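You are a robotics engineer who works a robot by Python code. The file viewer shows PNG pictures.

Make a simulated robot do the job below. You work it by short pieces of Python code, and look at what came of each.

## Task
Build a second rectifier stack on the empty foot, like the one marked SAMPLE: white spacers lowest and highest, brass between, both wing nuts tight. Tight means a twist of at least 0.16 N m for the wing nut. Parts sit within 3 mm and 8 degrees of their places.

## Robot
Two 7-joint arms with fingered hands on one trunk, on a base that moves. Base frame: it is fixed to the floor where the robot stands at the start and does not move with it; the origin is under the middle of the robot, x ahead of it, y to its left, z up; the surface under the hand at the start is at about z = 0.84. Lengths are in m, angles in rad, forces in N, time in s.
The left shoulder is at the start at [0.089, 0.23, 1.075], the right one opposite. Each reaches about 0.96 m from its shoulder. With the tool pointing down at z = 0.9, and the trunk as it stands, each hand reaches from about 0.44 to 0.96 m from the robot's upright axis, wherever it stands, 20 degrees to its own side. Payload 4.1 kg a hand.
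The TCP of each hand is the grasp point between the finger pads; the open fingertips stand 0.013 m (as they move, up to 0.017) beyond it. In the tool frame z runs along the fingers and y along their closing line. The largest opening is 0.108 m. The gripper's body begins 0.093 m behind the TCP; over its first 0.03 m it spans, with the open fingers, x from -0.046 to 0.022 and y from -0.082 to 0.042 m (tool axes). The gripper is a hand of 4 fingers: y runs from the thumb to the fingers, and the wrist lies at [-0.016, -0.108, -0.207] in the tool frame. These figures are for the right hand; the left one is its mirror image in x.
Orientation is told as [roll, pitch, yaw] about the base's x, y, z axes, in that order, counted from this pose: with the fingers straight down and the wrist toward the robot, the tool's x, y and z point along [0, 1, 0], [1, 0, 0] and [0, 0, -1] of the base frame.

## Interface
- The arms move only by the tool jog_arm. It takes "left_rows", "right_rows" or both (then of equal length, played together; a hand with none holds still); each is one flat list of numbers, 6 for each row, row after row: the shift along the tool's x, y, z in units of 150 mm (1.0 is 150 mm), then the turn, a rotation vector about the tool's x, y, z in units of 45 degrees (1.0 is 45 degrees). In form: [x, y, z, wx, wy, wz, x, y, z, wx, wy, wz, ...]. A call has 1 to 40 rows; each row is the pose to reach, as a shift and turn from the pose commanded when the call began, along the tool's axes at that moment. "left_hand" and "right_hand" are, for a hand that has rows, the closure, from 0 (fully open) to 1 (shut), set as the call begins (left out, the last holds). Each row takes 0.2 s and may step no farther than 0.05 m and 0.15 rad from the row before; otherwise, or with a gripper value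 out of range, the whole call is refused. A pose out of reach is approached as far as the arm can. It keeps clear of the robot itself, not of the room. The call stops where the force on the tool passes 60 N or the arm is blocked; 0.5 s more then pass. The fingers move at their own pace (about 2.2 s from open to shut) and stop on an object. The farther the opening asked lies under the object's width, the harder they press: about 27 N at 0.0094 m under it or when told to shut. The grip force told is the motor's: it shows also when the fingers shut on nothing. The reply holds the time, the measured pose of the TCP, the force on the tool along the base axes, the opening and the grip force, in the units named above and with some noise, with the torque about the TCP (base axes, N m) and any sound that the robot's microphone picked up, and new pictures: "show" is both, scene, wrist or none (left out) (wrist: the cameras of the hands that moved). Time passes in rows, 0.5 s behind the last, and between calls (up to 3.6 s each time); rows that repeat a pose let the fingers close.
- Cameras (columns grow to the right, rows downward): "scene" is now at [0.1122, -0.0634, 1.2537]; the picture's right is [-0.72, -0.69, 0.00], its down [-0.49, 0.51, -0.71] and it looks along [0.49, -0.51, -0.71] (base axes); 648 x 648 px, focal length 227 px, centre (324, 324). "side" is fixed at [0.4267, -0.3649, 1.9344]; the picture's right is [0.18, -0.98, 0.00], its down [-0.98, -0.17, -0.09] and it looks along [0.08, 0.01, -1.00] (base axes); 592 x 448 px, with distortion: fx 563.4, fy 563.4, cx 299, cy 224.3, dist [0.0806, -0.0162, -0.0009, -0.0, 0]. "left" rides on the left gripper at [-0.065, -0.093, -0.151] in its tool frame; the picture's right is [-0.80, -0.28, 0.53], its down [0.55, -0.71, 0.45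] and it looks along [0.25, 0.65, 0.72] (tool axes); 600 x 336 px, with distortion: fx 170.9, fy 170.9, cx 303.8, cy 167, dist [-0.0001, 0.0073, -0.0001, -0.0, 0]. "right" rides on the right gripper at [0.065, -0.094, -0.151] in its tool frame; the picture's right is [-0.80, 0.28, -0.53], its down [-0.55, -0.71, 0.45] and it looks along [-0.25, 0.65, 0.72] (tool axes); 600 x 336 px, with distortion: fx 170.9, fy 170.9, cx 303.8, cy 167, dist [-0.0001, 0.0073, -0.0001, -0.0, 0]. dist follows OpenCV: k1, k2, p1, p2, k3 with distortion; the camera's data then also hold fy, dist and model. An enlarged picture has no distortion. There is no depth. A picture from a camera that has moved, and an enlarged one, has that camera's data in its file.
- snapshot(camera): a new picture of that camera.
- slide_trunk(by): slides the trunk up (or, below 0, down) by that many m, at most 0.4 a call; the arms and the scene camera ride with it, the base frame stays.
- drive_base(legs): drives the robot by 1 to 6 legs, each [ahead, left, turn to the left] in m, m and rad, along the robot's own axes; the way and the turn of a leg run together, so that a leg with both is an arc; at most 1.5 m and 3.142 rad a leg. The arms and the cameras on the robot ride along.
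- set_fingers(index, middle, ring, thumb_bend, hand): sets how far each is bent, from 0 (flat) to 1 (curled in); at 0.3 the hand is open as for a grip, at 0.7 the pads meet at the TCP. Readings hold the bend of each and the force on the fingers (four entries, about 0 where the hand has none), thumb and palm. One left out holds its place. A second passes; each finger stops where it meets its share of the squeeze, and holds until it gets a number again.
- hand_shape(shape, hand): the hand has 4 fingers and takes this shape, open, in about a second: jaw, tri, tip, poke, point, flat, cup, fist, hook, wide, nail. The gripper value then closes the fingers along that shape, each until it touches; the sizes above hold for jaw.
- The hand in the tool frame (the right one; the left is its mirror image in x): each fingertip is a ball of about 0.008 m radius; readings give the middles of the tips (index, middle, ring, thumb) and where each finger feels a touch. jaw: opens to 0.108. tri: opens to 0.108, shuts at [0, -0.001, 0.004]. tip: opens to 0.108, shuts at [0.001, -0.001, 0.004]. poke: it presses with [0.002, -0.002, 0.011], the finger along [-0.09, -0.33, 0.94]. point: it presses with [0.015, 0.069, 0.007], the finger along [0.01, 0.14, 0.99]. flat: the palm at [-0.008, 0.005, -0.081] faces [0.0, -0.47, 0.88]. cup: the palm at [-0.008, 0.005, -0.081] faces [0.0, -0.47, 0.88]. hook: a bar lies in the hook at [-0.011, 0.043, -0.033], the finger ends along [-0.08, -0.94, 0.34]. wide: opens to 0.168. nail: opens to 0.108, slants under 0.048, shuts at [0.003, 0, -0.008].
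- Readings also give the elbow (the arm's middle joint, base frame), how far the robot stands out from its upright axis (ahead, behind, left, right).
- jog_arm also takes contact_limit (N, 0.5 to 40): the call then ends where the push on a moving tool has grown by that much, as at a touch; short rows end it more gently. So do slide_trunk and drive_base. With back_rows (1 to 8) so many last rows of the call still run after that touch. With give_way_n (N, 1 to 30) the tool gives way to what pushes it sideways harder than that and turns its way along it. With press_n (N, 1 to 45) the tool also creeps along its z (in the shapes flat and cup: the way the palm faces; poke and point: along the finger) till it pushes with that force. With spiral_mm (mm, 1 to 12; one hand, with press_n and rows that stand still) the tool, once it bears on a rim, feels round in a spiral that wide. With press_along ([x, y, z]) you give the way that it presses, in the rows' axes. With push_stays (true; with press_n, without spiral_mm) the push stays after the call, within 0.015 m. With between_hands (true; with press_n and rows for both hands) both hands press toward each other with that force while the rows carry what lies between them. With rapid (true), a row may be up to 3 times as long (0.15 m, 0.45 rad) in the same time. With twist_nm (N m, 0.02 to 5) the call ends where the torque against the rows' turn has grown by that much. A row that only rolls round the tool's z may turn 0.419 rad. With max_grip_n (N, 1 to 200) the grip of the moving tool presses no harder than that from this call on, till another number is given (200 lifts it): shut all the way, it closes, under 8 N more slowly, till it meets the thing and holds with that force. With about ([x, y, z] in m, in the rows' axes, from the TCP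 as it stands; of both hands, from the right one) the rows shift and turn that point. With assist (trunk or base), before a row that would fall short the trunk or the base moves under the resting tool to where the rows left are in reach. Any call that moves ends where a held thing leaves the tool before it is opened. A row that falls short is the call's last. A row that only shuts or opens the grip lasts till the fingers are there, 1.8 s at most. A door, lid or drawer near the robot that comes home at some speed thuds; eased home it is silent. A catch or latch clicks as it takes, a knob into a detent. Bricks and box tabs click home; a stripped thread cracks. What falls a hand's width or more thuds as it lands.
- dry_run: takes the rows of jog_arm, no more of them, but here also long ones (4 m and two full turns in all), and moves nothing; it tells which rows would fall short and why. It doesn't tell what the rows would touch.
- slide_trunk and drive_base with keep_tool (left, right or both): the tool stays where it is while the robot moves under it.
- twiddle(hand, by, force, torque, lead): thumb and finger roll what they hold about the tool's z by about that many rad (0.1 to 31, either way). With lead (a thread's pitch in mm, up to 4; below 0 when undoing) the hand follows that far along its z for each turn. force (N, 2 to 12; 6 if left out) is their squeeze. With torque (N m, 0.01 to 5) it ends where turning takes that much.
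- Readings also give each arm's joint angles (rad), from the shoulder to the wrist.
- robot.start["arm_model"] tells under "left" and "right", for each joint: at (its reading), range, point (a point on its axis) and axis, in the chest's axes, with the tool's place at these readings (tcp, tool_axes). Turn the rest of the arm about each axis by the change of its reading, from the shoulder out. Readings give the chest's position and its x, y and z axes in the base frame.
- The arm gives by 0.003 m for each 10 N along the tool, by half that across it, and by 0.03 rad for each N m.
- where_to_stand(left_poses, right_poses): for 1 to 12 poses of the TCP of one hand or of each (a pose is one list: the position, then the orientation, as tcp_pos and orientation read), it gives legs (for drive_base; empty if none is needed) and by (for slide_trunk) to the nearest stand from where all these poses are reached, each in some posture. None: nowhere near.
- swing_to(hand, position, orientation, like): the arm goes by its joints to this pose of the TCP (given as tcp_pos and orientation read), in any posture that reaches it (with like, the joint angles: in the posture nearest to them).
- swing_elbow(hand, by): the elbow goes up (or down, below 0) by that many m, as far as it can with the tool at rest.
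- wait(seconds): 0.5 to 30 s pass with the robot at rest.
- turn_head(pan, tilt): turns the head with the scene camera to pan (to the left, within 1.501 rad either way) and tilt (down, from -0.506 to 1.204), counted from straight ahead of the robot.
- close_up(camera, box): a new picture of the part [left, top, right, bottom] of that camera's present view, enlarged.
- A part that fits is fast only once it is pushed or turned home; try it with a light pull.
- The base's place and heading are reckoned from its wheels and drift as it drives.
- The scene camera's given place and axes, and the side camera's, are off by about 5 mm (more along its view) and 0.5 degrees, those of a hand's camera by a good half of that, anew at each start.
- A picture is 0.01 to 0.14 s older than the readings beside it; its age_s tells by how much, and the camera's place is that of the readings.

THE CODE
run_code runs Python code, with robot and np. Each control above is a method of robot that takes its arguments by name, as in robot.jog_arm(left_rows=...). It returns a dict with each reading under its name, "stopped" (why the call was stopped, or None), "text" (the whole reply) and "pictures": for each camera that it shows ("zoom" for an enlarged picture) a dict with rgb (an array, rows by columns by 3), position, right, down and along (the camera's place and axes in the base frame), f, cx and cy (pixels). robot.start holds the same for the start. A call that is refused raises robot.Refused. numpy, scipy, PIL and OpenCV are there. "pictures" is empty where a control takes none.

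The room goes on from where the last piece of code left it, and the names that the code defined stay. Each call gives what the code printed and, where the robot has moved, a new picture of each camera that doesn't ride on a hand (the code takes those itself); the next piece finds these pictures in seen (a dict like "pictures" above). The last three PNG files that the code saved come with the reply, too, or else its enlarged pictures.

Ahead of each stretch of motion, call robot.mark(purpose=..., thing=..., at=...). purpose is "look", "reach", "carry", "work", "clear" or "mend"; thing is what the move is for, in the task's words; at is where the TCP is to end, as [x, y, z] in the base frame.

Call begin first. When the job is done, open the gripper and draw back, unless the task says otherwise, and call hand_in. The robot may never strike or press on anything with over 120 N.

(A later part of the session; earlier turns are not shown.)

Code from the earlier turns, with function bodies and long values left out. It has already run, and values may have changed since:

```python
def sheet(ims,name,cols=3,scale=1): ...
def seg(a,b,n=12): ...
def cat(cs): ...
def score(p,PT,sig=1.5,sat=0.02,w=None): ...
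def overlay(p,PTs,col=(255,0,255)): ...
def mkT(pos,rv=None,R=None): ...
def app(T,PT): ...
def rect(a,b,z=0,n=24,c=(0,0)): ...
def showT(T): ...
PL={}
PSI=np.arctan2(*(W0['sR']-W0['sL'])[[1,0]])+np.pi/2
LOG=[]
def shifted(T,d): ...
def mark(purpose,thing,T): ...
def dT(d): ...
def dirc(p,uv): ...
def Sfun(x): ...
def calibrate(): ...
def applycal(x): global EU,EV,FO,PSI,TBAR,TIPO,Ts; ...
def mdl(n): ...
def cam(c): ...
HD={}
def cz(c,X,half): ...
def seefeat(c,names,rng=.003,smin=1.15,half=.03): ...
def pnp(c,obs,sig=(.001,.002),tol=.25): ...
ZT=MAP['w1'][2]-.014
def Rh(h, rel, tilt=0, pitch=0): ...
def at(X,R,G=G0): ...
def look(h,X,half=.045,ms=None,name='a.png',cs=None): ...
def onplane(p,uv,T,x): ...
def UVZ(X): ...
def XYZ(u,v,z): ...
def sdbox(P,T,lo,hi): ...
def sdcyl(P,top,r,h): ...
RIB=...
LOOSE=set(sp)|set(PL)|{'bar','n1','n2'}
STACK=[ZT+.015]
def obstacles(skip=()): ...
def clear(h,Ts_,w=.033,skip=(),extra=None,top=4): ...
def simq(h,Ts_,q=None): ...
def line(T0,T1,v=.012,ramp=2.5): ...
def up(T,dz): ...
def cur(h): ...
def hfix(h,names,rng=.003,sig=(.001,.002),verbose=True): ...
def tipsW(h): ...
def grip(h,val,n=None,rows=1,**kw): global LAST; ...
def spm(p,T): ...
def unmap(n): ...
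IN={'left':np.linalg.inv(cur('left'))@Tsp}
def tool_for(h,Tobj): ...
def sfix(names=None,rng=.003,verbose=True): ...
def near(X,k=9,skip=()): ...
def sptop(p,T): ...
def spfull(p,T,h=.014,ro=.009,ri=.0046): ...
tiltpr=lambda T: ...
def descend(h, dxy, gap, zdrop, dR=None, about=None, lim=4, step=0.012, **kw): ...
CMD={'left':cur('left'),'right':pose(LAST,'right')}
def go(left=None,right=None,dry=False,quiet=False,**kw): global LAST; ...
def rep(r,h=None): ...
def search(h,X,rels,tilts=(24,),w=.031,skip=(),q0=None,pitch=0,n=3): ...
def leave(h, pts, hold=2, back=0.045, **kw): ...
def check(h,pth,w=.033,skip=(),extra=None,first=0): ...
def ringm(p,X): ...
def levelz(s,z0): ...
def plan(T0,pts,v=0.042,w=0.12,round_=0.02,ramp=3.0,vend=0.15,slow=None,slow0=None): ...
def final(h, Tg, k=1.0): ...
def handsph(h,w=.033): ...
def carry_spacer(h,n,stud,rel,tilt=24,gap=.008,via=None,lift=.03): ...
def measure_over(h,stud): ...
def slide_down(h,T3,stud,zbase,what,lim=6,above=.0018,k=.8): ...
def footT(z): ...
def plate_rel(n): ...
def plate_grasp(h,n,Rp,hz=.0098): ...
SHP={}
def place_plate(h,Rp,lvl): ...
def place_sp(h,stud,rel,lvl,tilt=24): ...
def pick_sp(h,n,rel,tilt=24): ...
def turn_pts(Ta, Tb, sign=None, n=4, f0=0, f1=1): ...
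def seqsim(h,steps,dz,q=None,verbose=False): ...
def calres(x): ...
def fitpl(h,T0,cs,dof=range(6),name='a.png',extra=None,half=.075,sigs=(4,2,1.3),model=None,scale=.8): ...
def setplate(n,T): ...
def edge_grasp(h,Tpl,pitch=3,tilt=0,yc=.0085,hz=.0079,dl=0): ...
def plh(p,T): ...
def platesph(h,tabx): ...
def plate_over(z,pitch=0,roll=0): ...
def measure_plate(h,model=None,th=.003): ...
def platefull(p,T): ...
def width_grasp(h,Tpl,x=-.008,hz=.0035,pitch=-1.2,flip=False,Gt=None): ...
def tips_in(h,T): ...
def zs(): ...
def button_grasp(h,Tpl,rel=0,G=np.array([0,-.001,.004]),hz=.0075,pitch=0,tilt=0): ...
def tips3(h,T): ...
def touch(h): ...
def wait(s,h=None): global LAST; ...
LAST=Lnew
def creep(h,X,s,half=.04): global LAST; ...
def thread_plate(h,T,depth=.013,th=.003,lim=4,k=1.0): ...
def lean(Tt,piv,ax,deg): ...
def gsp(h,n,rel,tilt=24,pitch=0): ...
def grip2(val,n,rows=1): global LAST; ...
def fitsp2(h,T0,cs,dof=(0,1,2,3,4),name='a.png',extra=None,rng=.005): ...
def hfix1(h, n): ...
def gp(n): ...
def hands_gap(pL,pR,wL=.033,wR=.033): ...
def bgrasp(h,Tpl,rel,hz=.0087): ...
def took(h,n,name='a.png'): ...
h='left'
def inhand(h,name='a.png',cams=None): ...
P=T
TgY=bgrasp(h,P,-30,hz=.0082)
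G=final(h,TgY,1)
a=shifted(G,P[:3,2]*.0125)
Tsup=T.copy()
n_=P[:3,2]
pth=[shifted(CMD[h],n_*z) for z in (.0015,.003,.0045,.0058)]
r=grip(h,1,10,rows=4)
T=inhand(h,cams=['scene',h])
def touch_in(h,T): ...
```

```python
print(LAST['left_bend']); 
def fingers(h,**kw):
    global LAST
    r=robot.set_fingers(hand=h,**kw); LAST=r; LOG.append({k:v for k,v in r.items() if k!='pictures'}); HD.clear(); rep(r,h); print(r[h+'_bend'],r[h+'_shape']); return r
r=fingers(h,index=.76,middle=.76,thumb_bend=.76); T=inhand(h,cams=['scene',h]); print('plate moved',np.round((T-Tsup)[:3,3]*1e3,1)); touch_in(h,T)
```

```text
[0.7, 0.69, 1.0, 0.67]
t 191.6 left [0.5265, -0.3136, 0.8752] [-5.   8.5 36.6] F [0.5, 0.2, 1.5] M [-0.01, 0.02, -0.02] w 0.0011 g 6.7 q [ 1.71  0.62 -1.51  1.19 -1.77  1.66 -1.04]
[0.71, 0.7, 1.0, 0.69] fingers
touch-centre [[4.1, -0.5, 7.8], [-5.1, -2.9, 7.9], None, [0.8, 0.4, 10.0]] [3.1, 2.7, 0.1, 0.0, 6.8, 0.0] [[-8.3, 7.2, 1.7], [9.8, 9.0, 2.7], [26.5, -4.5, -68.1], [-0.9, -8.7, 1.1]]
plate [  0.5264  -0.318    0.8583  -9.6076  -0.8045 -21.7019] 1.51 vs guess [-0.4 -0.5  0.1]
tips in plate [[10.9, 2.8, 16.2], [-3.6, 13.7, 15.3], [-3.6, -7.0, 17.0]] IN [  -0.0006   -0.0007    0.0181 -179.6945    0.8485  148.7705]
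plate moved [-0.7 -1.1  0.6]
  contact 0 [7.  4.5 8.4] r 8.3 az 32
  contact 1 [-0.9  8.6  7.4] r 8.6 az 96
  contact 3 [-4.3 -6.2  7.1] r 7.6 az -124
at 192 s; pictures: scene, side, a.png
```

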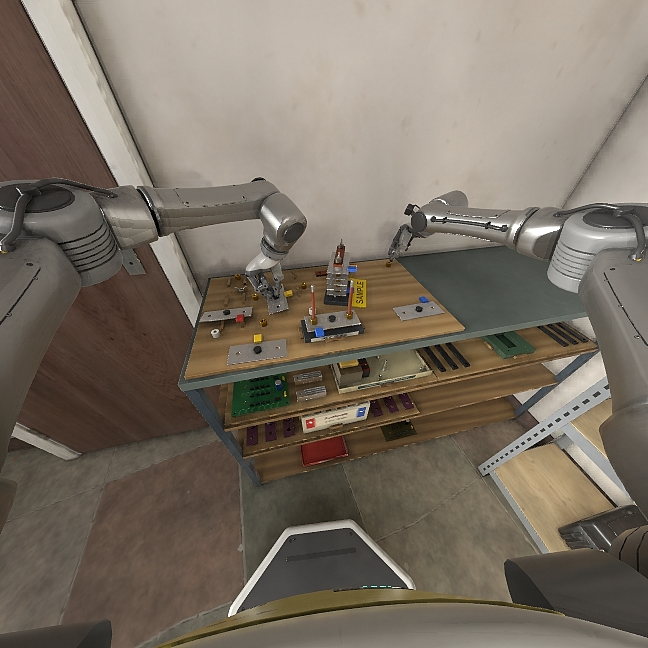

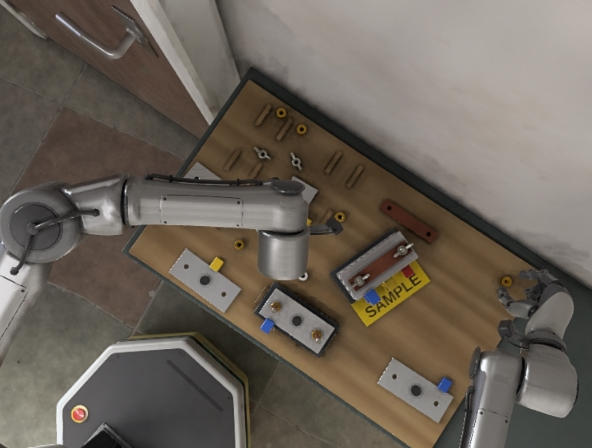

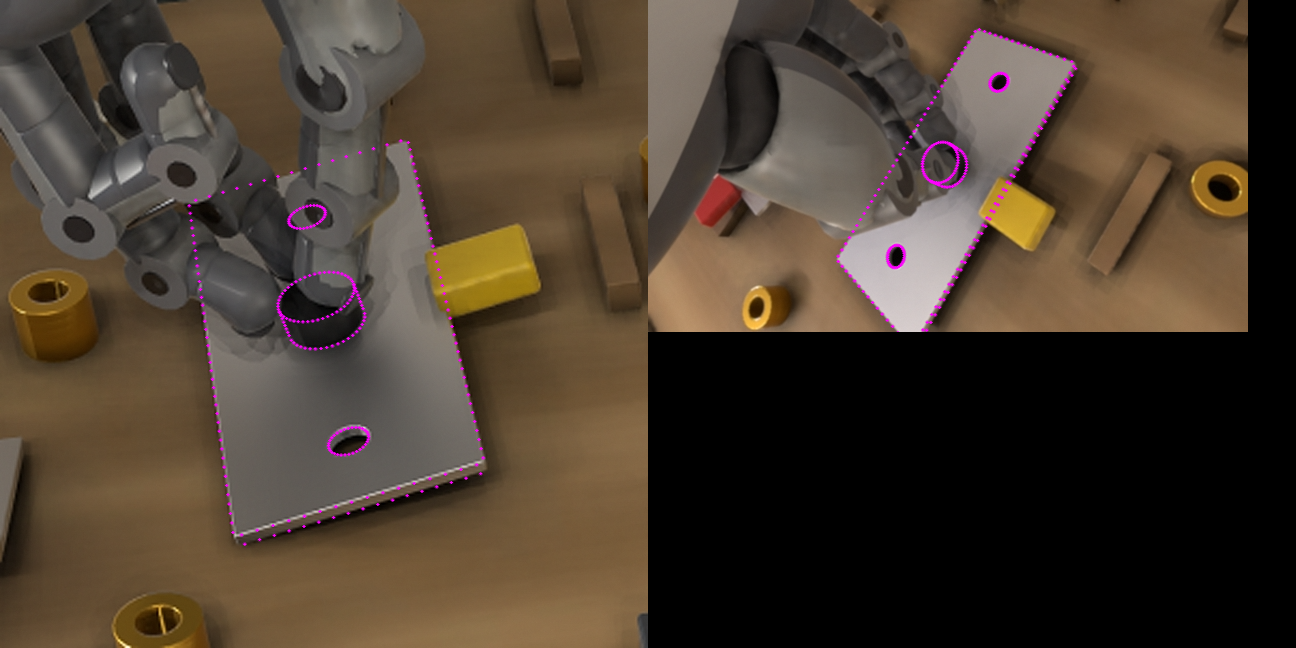

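```python
C0=CMD[h].copy(); pth=[shifted(C0,-n_*z) for z in (.0015,.003,.0037)]
mark('reach','yellow plate',pth[-1]); r=go(left=pth); T=inhand(h,cams=['scene',h],name='b.png'); touch_in(h,T)
```

```text
t 192.3 left [0.5265, -0.3137, 0.8747] [-5.2  8.6 36.7] F [0.5, 0.4, 9.0] M [-0.05, 0.04, -0.01] w 0.0011 g 9.1 q [ 1.71  0.62 -1.51  1.19 -1.77  1.66 -1.04]
   read-cmd mm [-1.2  0.8  3.6] mrad [-0.  1.  2.]
touch-centre [[4.2, 0.4, 8.5], [-4.8, -2.7, 8.5], None, [1.2, -1.1, 9.6]] [3.5, 3.1, 0.0, 0.0, 11.7, 0.0] [[-8.3, 7.2, 1.7], [9.8, 9.0, 2.7], [26.5, -4.5, -68.1], [-0.9, -8.7, 1.1]]
plate [  0.5261  -0.3183   0.8581 -10.4191  -0.2741 -21.7409] 1.48 vs guess [-0.1 -0.2 -0.1]
tips in plate [[10.8, 2.8, 16.5], [-3.8, 13.7, 15.6], [-3.8, -7.0, 17.1]] IN [ -0.0006  -0.0008   0.0182 179.6361   0.2268 148.7352]
  contact 0 [7.4 5.4 8. ] r 9.1 az 36
  contact 1 [-1.1  9.   7.1] r 9.0 az 97
  contact 3 [-5.4 -7.2  7.5] r 9.0 az -127
at 192 s; pictures: scene, side, b.png
```

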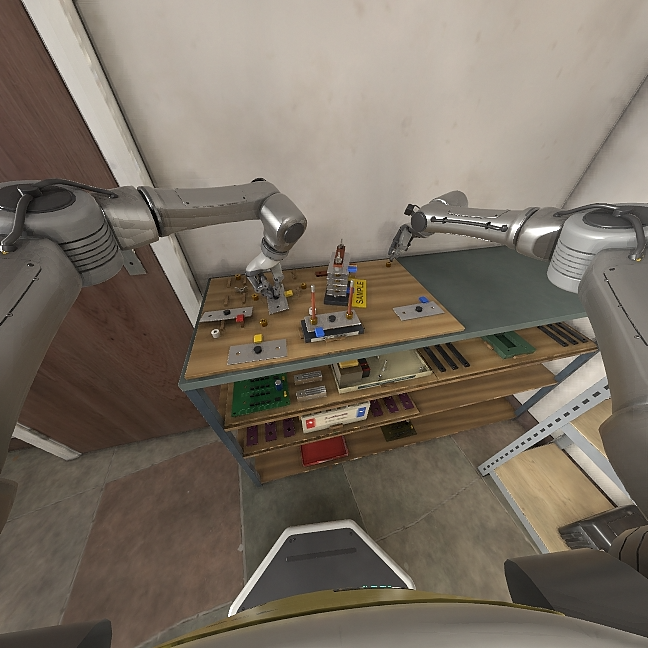

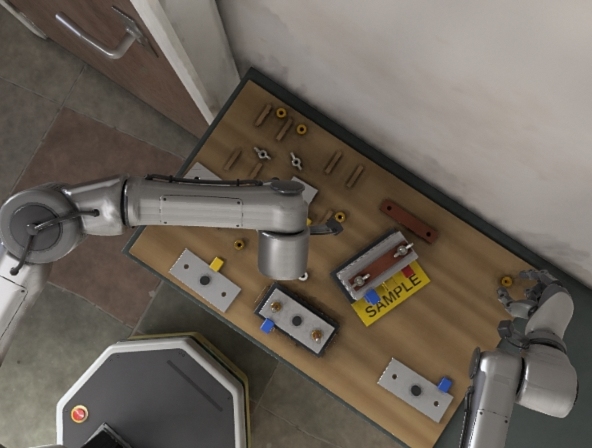

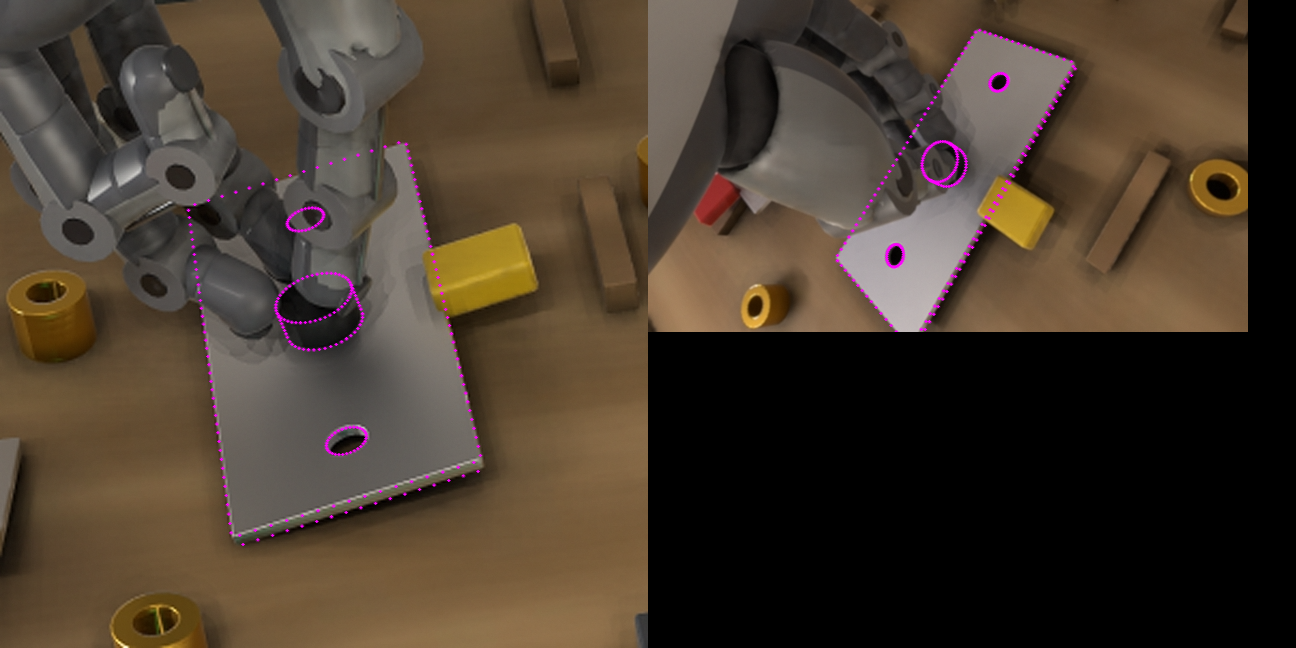

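```python
pth=[shifted(C0,n_*z) for z in (-.001,.002,.005,.009,.013,.016)]
mark('carry','yellow plate',pth[-1]); r=go(left=pth); T=inhand(h,cams=['scene',h]); touch_in(h,T); print('plate moved',np.round((T-Tsup)[:3,3]*1e3,1))
```

```text
t 194.0 left [0.53, -0.311, 0.8869] [-5.   8.5 36.6] F [0.1, 0.7, 0.3] M [0.0, 0.0, -0.03] w 0.0 g 0.0 q [ 1.73  0.63 -1.5   1.19 -1.76  1.67 -1.05]
  STOPPED stopped in row 6 (left hand): the held thing left the tool; the commanded pose is now the measured one
   read-cmd mm [0. 0. 0.] mrad [0. 0. 0.]
touch-centre [None, None, None, None] [0.0, 0.0, 0.0, 0.0, 0.0, 0.1] [[-8.1, 4.3, 1.2], [9.9, 5.9, 0.7], [26.5, -4.5, -68.1], [-1.8, -5.8, 2.3]]
plate [  0.5265  -0.3156   0.8574  -9.0448  -0.1139 -16.636 ] 1.64 vs guess [ -1.4   0.5 -12. ]
tips in plate [[10.8, -2.0, 28.7], [-2.7, 10.0, 29.2], [-0.2, -6.4, 27.9]] IN [   0.0017    0.0001    0.0301 -179.1009    1.0232  143.6644]
plate moved [-0.6  1.4 -0.3]
at 194 s; pictures: scene, side, a.png
```

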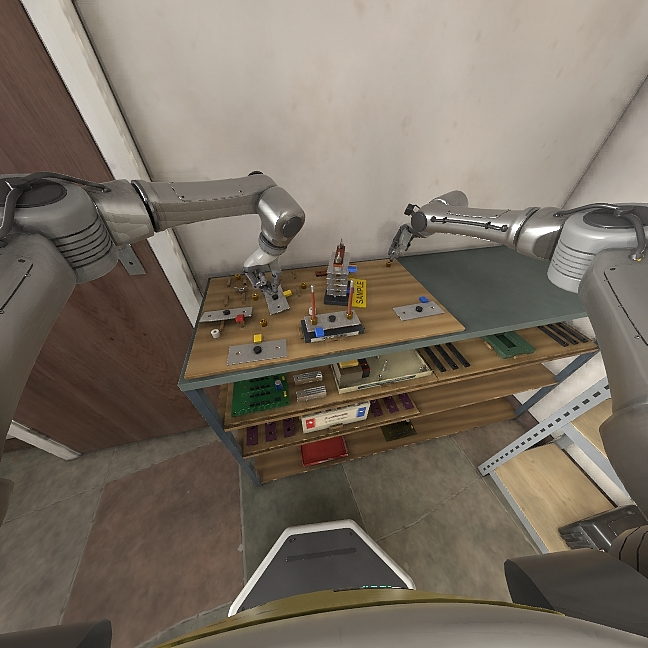

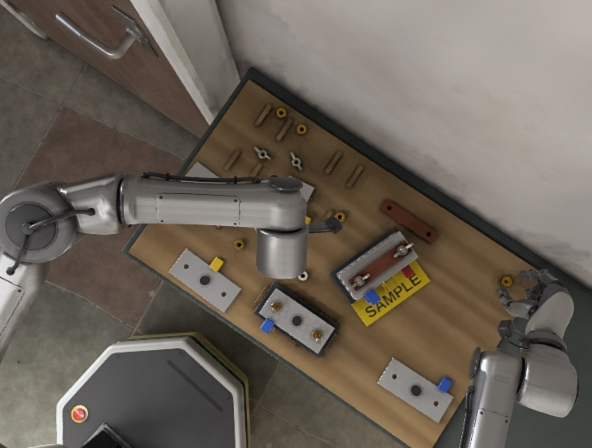

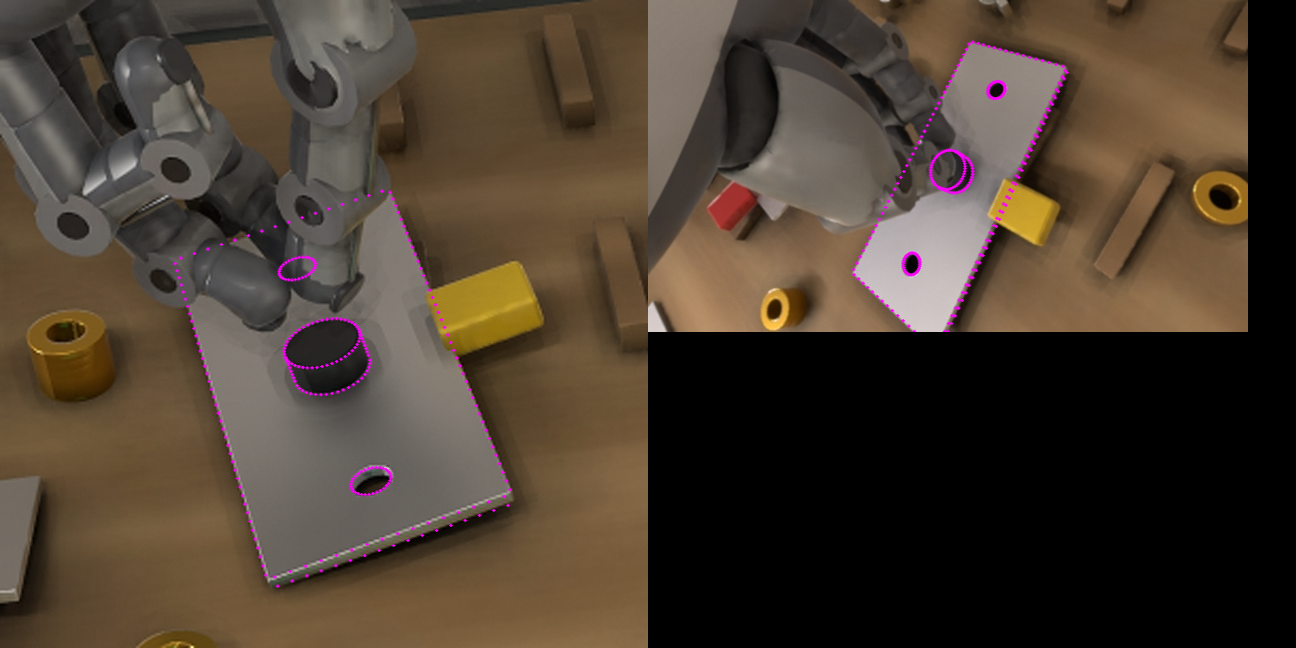

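```python
setplate('y1',T); P=T; n_=P[:3,2]; Tsup=T.copy()
e=(cur(h)-CMD[h])[:3,3]; Icur=IN[h].copy(); Cc=cur(h)
def rim_pose(h,P,Tnow,zin,xy=(0,0)):
    # tool square to the plate, same heading as now, button centre on the tool's axis
    z=-P[:3,2]; x=Tnow[:3,0]-z*(Tnow[:3,0]@z); x/=np.linalg.norm(x); R=np.c_[x,np.cross(z,x),z]
    return mkT(P[:3,3]-R@np.r_[xy,zin],R=R)
G=shifted(rim_pose(h,P,Cc,.0158),-e); print(np.round((G-CMD[h])[:3,3]*1e3,1))
mark('mend','yellow plate',G); r=fingers(h,index=.68,middle=.665,thumb_bend=.64); touch(h)
pth=[shifted(G,n_*z) for z in(.0115,.008,.005,.003,.001,0,-.001)]
r=go(left=pth,contact_limit=4.5); IN[h]=np.linalg.inv(cur(h))@P; T=inhand(h,cams=['scene',h]); touch_in(h,T)
```

```text
[ -2.2  -1.1 -14.2]
t 195.1 left [0.5298, -0.311, 0.887] [-5.   8.5 36.6] F [0.0, 0.0, 0.1] M [0.01, 0.03, -0.01] w 0.0123 g 0.1 q [ 1.73  0.63 -1.5   1.19 -1.76  1.67 -1.05]
[0.69, 0.66, 1.0, 0.64] fingers
touch-centre [None, None, None, None] [0.0, 0.0, 0.0, 0.1, 0.1, 0.0] [[-8.3, 8.7, 3.4], [10.2, 13.3, 4.1], [26.5, -4.5, -68.1], [-0.4, -15.7, 2.2]]
t 197.0 left [0.5258, -0.3114, 0.8701] [-5.7  7.2 36.5] F [0.2, -0.6, 0.7] M [-0.05, -0.01, 0.0] w 0.0142 g 0.7 q [ 1.71  0.62 -1.52  1.22 -1.79  1.66 -1.02]
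   read-cmd mm [-2.   0.8 -1.7] mrad [-3. -2. -2.]
touch-centre [[4.9, -3.1, 2.6], None, None, [0.7, 7.3, 3.5]] [1.2, 0.1, 0.0, 0.1, 1.0, 0.0] [[-10.8, 9.3, 3.7], [10.2, 13.3, 4.1], [26.5, -4.5, -68.1], [-0.6, -17.3, 3.2]]
plate [  0.5258  -0.3154   0.8577  -9.6494  -0.1239 -16.754 ] 1.45 vs guess [-2.   1.9 -1. ]
tips in plate [[14.8, 1.3, 10.2], [0.3, 17.0, 9.9], [-9.2, -14.0, 10.6]] IN [  0.0003  -0.0006   0.0139 179.5186  -0.1565 143.6087]
  contact 0 [9.  1.8 7.6] r 9.2 az 11
  contact 3 [-5.4 -7.7  7.1] r 9.4 az -125
at 197 s; pictures: scene, side, a.png
```

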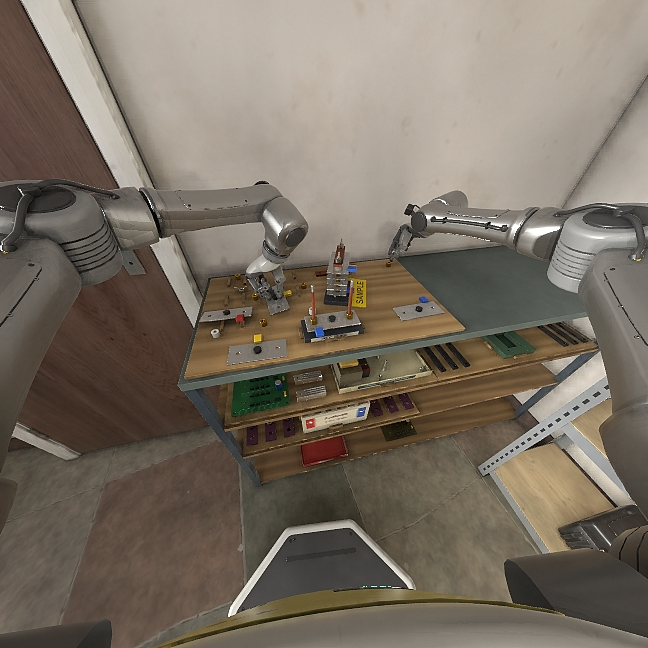

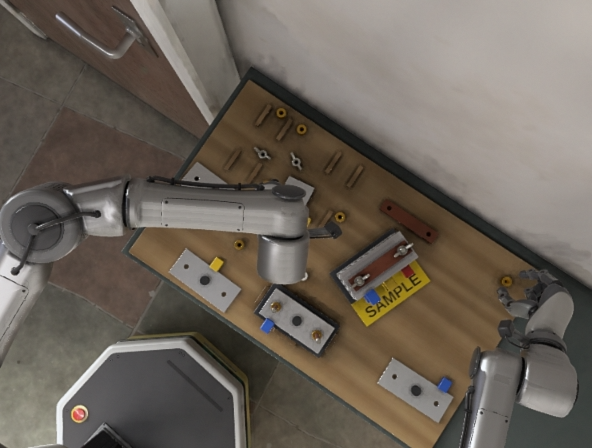

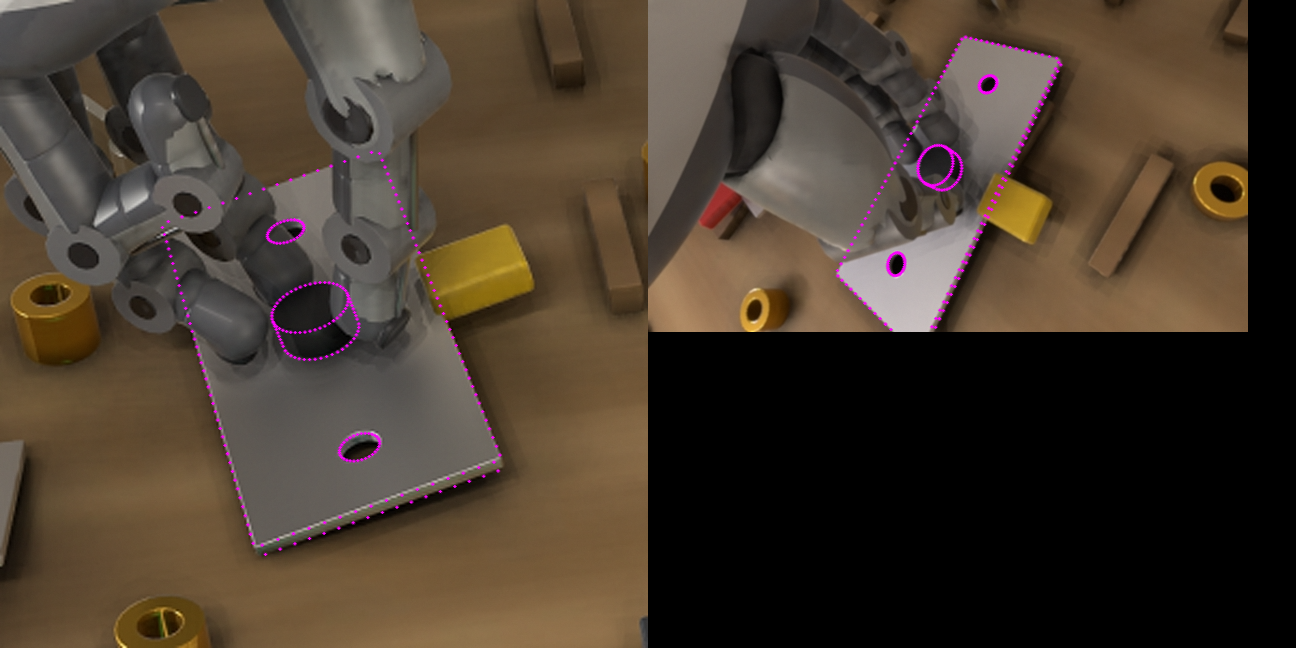

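```python
Tsup=T.copy(); C1=shifted(CMD[h],n_*.0021); r=go(left=[C1])
r=fingers(h,index=.76,middle=.76,thumb_bend=.76); IN[h]=np.linalg.inv(cur(h))@Tsup; T=inhand(h,cams=['scene',h]); print('plate moved',np.round((T-Tsup)[:3,3]*1e3,1)); touch_in(h,T)
```

```text
t 197.6 left [0.5271, -0.3132, 0.8731] [-5.7  7.2 36.5] F [1.2, 0.7, 0.3] M [0.01, 0.02, 0.0] w 0.0119 g 1.3 q [ 1.72  0.62 -1.52  1.21 -1.79  1.66 -1.02]
   read-cmd mm [-0.8 -1.3 -0.7] mrad [-3. -2. -2.]
t 198.5 left [0.5282, -0.3115, 0.8759] [-5.7  7.3 36.5] F [2.4, 1.1, 4.4] M [-0.02, 0.01, -0.01] w 0.0 g 5.1 q [ 1.72  0.62 -1.52  1.21 -1.78  1.66 -1.02]
[0.71, 0.7, 1.0, 0.67] fingers
touch-centre [None, [-5.1, -4.7, 6.7], None, [-0.4, 0.2, 6.6]] [0.0, 3.5, 0.1, 0.0, 6.7, 0.0] [[-8.3, 3.7, 2.0], [10.4, 10.3, 3.3], [26.5, -4.5, -68.1], [-0.8, -9.6, 2.5]]
plate [  0.5243  -0.3144   0.8577  -9.6211  -0.1934 -16.3936] 1.41 vs guess [-1.2  1.9  0.9]
tips in plate [[11.7, -2.0, 15.5], [0.7, 14.5, 14.3], [-2.2, -8.1, 15.0]] IN [  0.0022  -0.0018   0.0175 179.6542  -0.0852 143.2988]
plate moved [-1.5  1.   0. ]
  contact 1 [2.  7.7 7.6] r 8.0 az 76
  contact 3 [-1.8 -8.2  8.4] r 8.4 az -102
at 199 s; pictures: scene, side, a.png
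```

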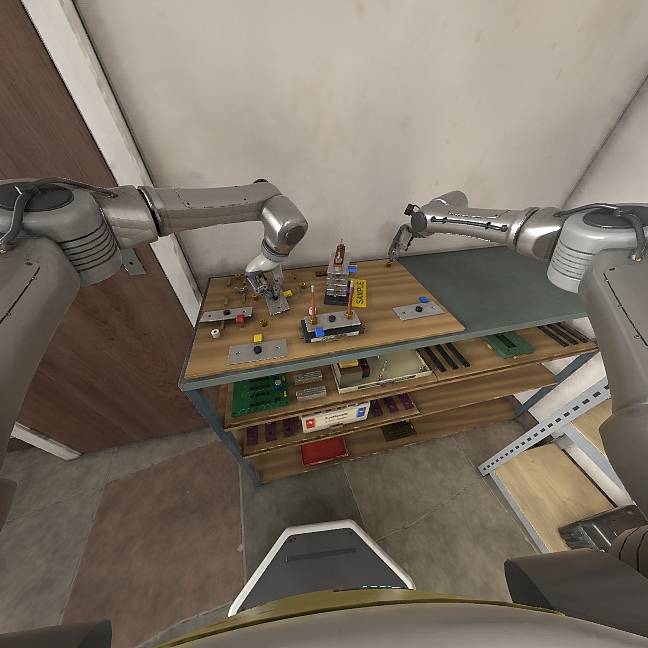

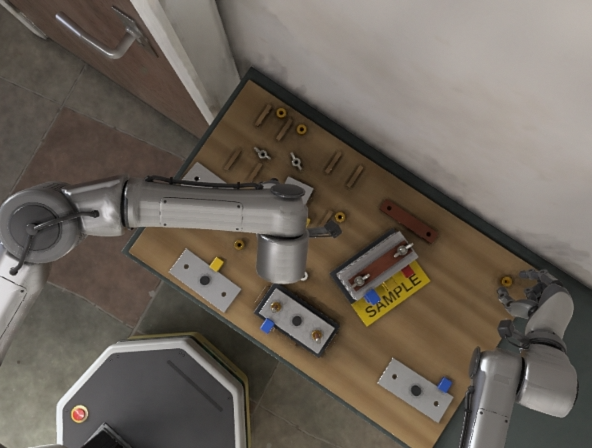

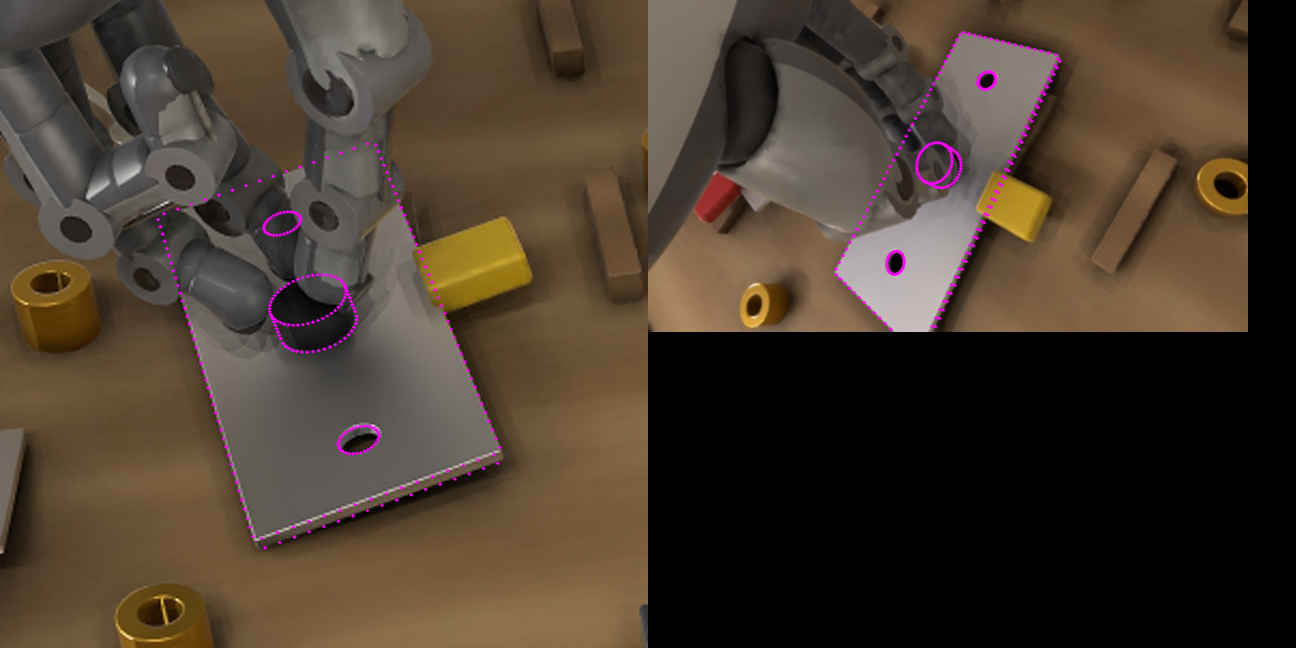

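```python
setplate('y1',T); print(UVZ(T[:3,3]),np.degrees(PSI),[np.round(UVZ(X)[0],4).tolist() for X in RIB])
def ribm(p,Tr): return app(Tr,cat([rect(.024,.0035,0,24)]))
ps=[cz('scene',RIB[6]+[0,.02,0],.07),cz('left',RIB[6]+[0,.02,0],.07)]
R6=mkT(RIB[6],[0,0,PSI]); R9=shifted(R6,XYZ(0,.049,0)-XYZ(0,0,0))
def tabm(p,T,x=0): return app(T@mkT([x,-.0365,.0053],[0,0,0]),rect(.009,.011,0,16))
sheet([overlay(p,[ribm(p,R6),ribm(p,R9),platefull(p,T),tabm(p,T)]) for p in ps],'a.png',2,1)
def cgrasp(h,Tpl,x=0,ytab=-.0475,zf=-.00135,zt=None,pitch=0):
    # pads on the far edge face and on the near edge or tab face
    F=footT(0); yc=(.028+ytab)/2; Tp=at(F[:3,3]+F[:3,0]*x+F[:3,1]*yc+[0,0,zf],Rh(h,0,0,pitch),np.array([0,0,.0038])); return Tpl@np.linalg.inv(F)@Tp
Tl=mkT(XYZ(.62,-.113,ZT+.0107),[0,0,np.radians(-16.4)])
for hh in('left','right'):
    Tg=cgrasp(hh,Tl); p_=plan(up(CMD[hh],.14),turn_pts(up(CMD[hh],.14),up(Tg,.16),n=4)+[Tg]); print(hh,simq(hh,p_)[1],clear(hh,[Tg],.085,['y1'],top=4))
```

```text
[[ 0.6064 -0.0778  0.8577]] -23.630899299268645 [[0.7415, 0.0642, 0.8579], [0.7433, 0.0159, 0.8579], [0.6362, 0.0651, 0.8579], [0.6392, 0.0155, 0.8579], [0.7413, -0.1004, 0.8579], [0.7413, -0.1493, 0.8579], [0.6351, -0.1485, 0.8579], [0.5326, 0.0615, 0.8579], [0.5345, 0.0138, 0.8579]]
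left q [ 1.85  0.06 -2.54  0.31 -0.76  1.84 -0.97] margin 0.00(j6) err 0.0100 dq 0.57 elb [ 0.36 -0.03  1.11] [('table', (0.3, 0)), ('ribs', (12.4, 0)), ('b5', (13.5, 0)), ('b4', (29.0, 0))]
right q [ 1.55  0.41 -1.14  0.93  2.05 -1.34 -1.04] margin 0.47(j6) err 0.0000 dq 0.25 elb [ 0.34 -0.37  1.07] [('table', (0.3, 0)), ('b5', (10.6, 0)), ('ribs', (12.1, 0)), ('sample', (15.3, 0))]
at 199 s; pictures: a.png
```

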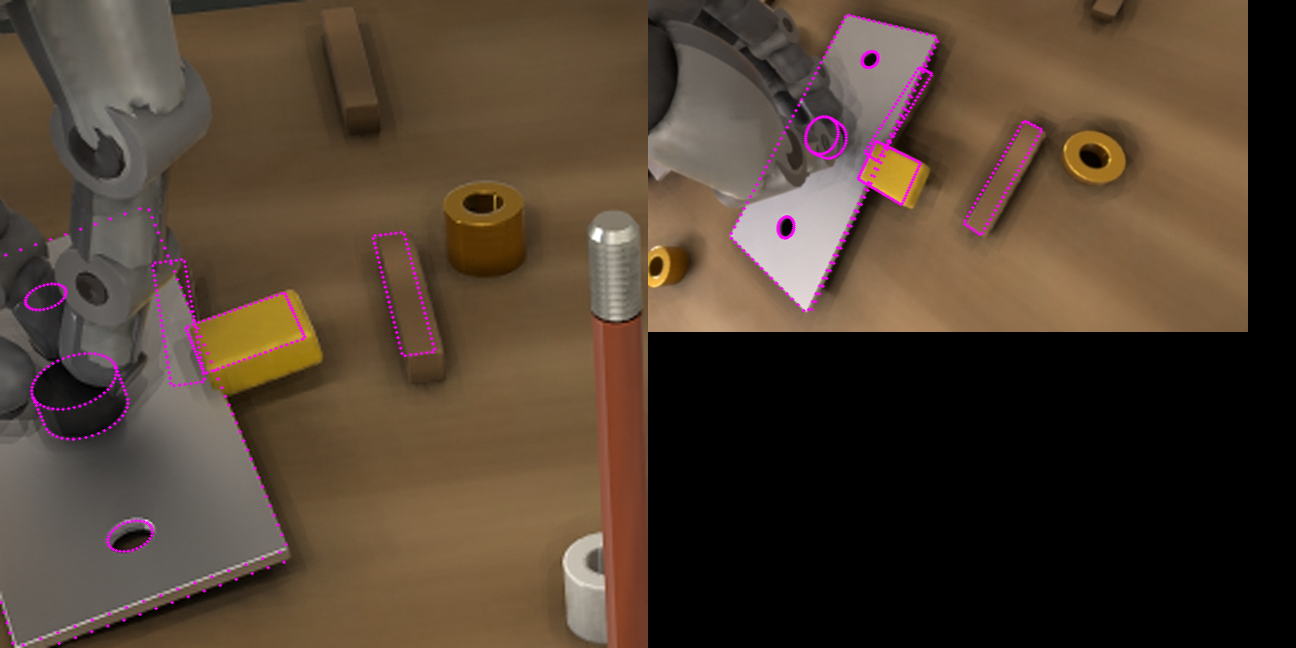

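```python
from scipy.optimize import minimize
def tabbox(p,T,x,y0,y1,zt,zb,w):
    cs=[seg([x-w,y1,zt],[x+w,y1,zt],14),seg([x-w,y0,zt],[x+w,y0,zt],14),seg([x-w,y0,zt],[x-w,y1,zt],14),seg([x+w,y0,zt],[x+w,y1,zt],14)]
    v=T[:3,:3].T@(p['position']-(T[:3,3]+T[:3,0]*x+T[:3,1]*y1)); 
    if v[1]<-.03: cs.append(seg([x-w,y1,zb],[x+w,y1,zb],14))
    if abs(v[0])>.05: s=np.sign(v[0]); cs.append(seg([x+s*w,-.029,zb],[x+s*w,y1,zb],14))
    return app(T,cat(cs))
sfix(verbose=False); ims=[]
Tb1=fitpl('left',plate_over(STACK[1]),['scene','side'],sigs=(3,1.3),name='b.png')
for nm,T_,x,cs in(('y1',T,0,['scene','left']),('bl1',Tb1,-.04,['scene','side']),('red',PL['red'],.04,['scene','side'])):
    ps=[cz(c,T_[:3,3]+T_[:3,0]*x-T_[:3,1]*.037,.025) for c in cs]; x0=np.array([x*1e3,-26,-49,5,-3,9.])
    for s in(4,2):
        f=lambda a:-np.mean([score(p,tabbox(p,T_,*(a/1e3)),s) for p in ps]); x0=minimize(f,x0,method='Nelder-Mead',options=dict(initial_simplex=np.vstack([x0,x0+np.eye(6)*.8]),xatol=.02,fatol=1e-5)).x
    print(nm,np.round(x0,1)); ims+=[overlay(p,[tabbox(p,T_,*(x0/1e3)),plh(p,T_)]) for p in ps]
sheet(ims,'a.png',3,.9)
```

```text
plate [   0.328    -0.3729    0.8808   -0.4979   -0.0564 -113.7382] 1.65 vs guess [-0.3 -0.4 -0.1]
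y1 [  0.3 -26.  -49.6   5.3  -1.9   9.1]
bl1 [-39.8 -27.1 -49.9   5.8  -2.6   8.9]
red [ 42.2 -33.8 -58.1   9.6   2.7   8.6]
at 199 s; pictures: b.png, a.png
```

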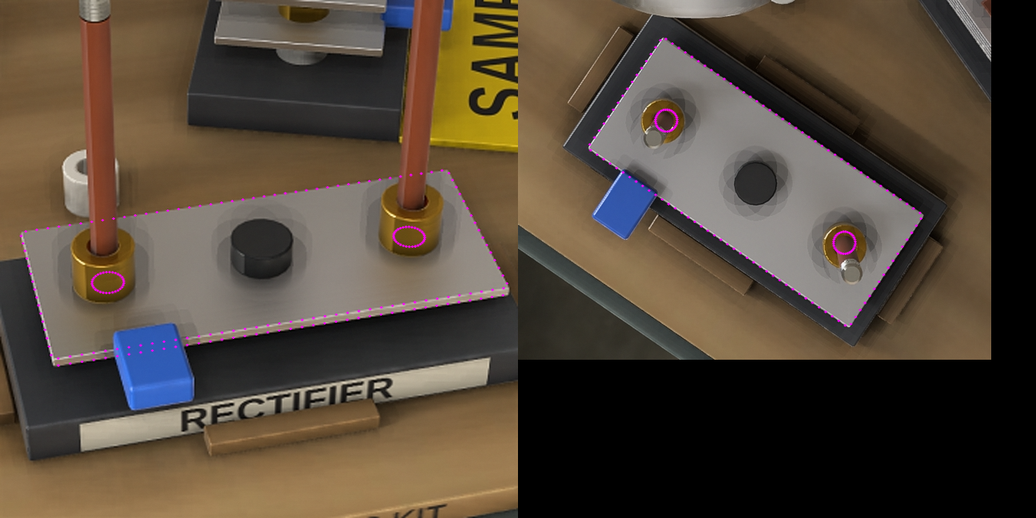

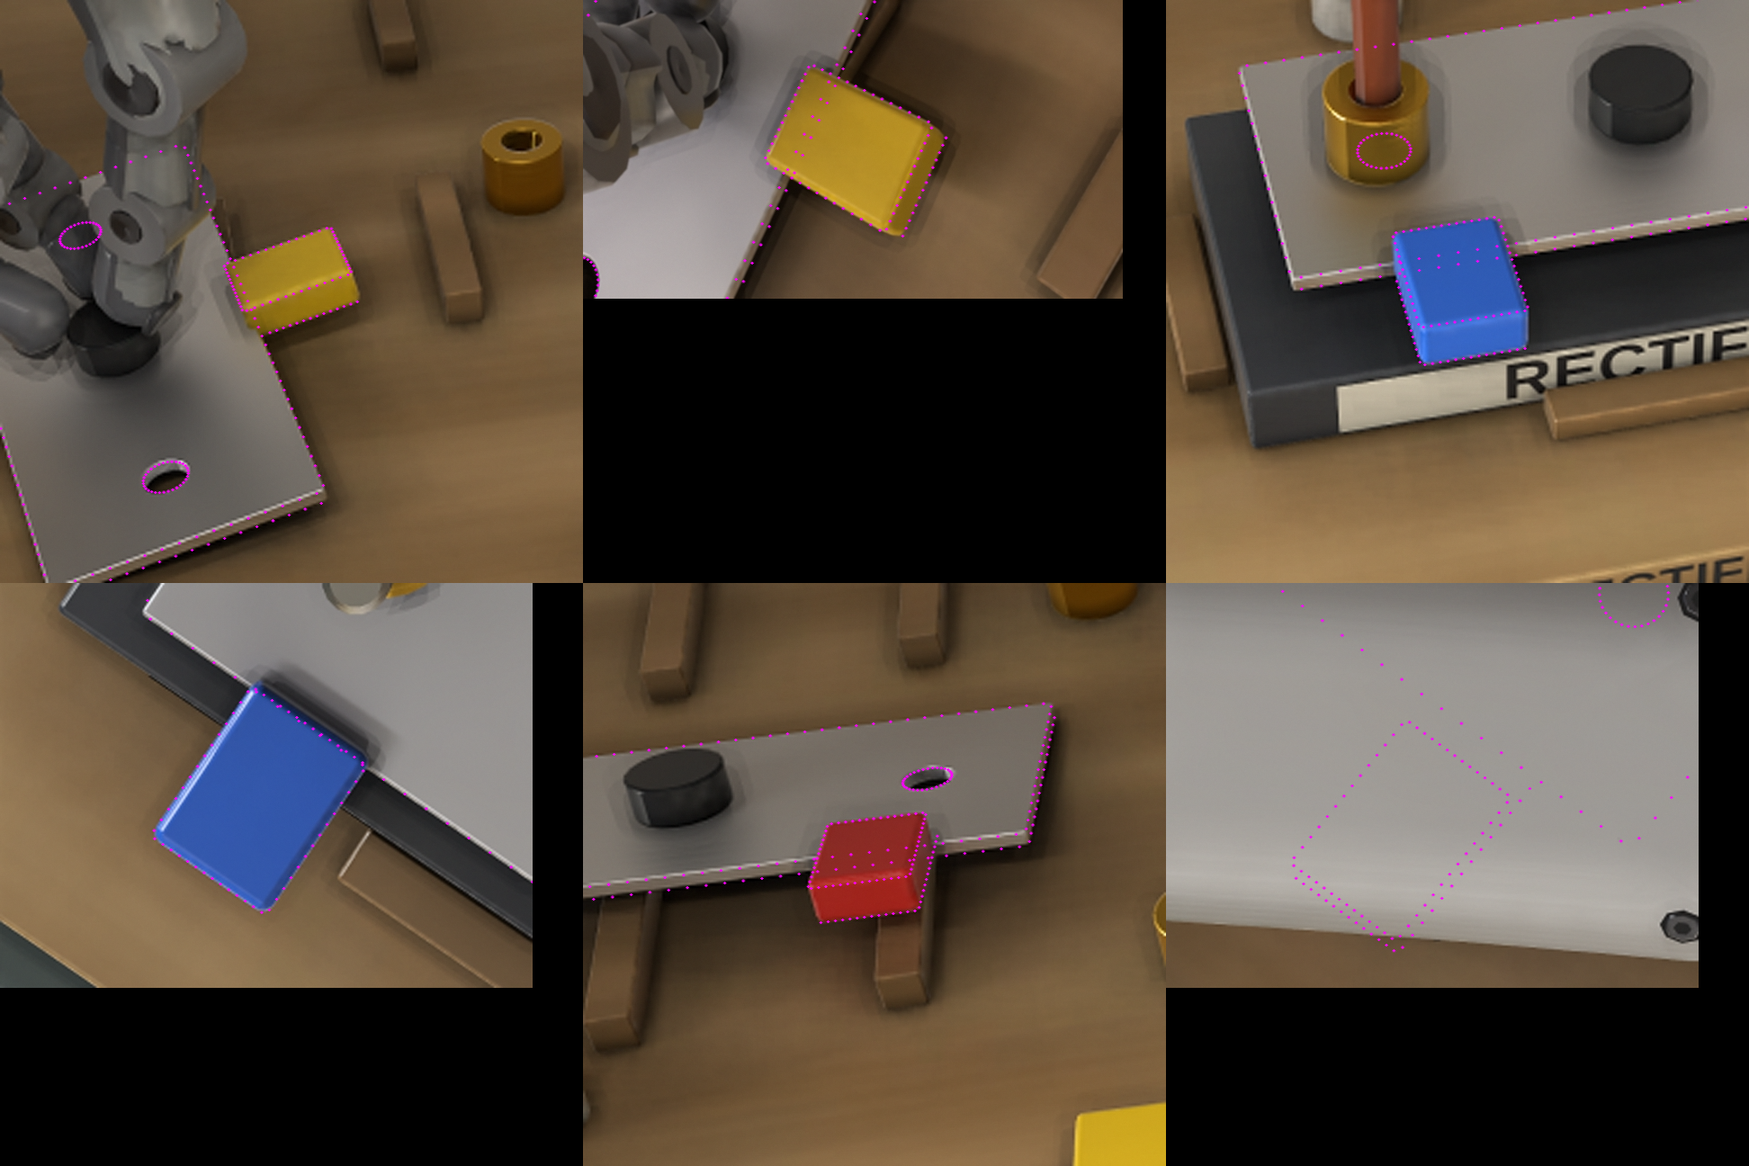

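```python
P=T.copy(); n_=P[:3,2]
mark('mend','yellow plate',XYZ(.62,-.113,.874)); r=fingers(h,index=.662,middle=.662,thumb_bend=.635); touch(h)
hfix(h,near(P[:3,3],12,['hy1a','hy1b','dy1']),.003); P=fitpl(h,P,['scene',h],sigs=(3,1.3),scale=1,model=platefull,name='b.png'); n_=P[:3,2]
e=(cur(h)-CMD[h])[:3,3]; print('e',np.round(e*1e3,1),np.round(tips3(h,P)*1e3,1))
G=rim_pose(h,P,cur(h),.0132,(0,-.0005)); Irel=np.linalg.inv(G)@P
yaw=np.arctan2(P[1,0],P[0,0]); u0,v0,_=UVZ(P[:3,3])[0]; roll0=showT(P)[3]
S=[(0,0,roll0,4.7),(.003,-.0005,roll0,4.7),(.007,-.002,roll0,4.8),(.011,-.005,roll0-.5,5.2),(.013,-.008,roll0-.5,5.6),(.014,-.011,-8.5,6.3),(.014,-.014,-6.5,7.2),(.014,-.017,-4.5,7.9),(.014,-.020,-2.5,8.1),(.014,-.024,-2,8.3),(.014,-.028,-2,8.4),(.014,-.032,-1.5,8.3),(.014,-.0345,-.5,8.1),(.014,-.0355,0,8)]
pth=[shifted(mkT(XYZ(u0+du,v0+dv,P[2,3]+(z-4.7)/1e3),[np.radians(ro),0,yaw])@np.linalg.inv(Irel),-e) for du,dv,ro,z in S]
print(np.round((pth[0]-CMD[h])[:3,3]*1e3,1)); SHP[h]='tip'; check(h,pth,w=.016,skip=['y1'])
```

```text
t 199.8 left [0.5274, -0.3134, 0.873] [-5.4  7.2 36.4] F [-0.2, -0.1, 0.6] M [-0.02, 0.02, 0.05] w 0.0157 g 0.1 q [ 1.72  0.62 -1.52  1.21 -1.79  1.66 -1.02]
[0.65, 0.67, 1.0, 0.63] fingers
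touch-centre [None, None, None, [0.9, 5.9, 6.5]] [0.0, 0.0, 0.1, 0.0, 0.4, 0.0] [[-7.5, 14.4, 4.5], [9.9, 14.0, 3.0], [26.5, -4.5, -68.1], [0.2, -15.5, 1.9]]
left true-read mm [-0.3  0.5  0.3] rot mrad [ 0.5  7.7 -4.2] ['b5', 'b6', 'b2', 'b1', 'dy2']
plate [  0.5246  -0.3139   0.8576  -9.6768  -0.143  -16.3081] 1.5 vs guess [ 0.3  0.5 -0.1]
e [-0.8 -1.  -0.5] [[ 16.8   6.1  11.3]
 [  2.6  16.2  12.8]
 [ -7.3 -13.2  13.8]]
[-1.8  1.4 -2.7]
left 14 q [ 1.76  0.41 -1.57  0.95 -1.81  1.76 -1.14] margin 0.25(j6) err 0.0000 dq 0.04 elb [0.39 0.09 1.14]
    [('table', (6.5, 0)), ('ribs', (14.6, 26)), ('b4', (17.0, 2)), ('sample', (36.4, 26)), ('red', (44.7, 0))]
at 200 s; pictures: scene, side, b.png
```

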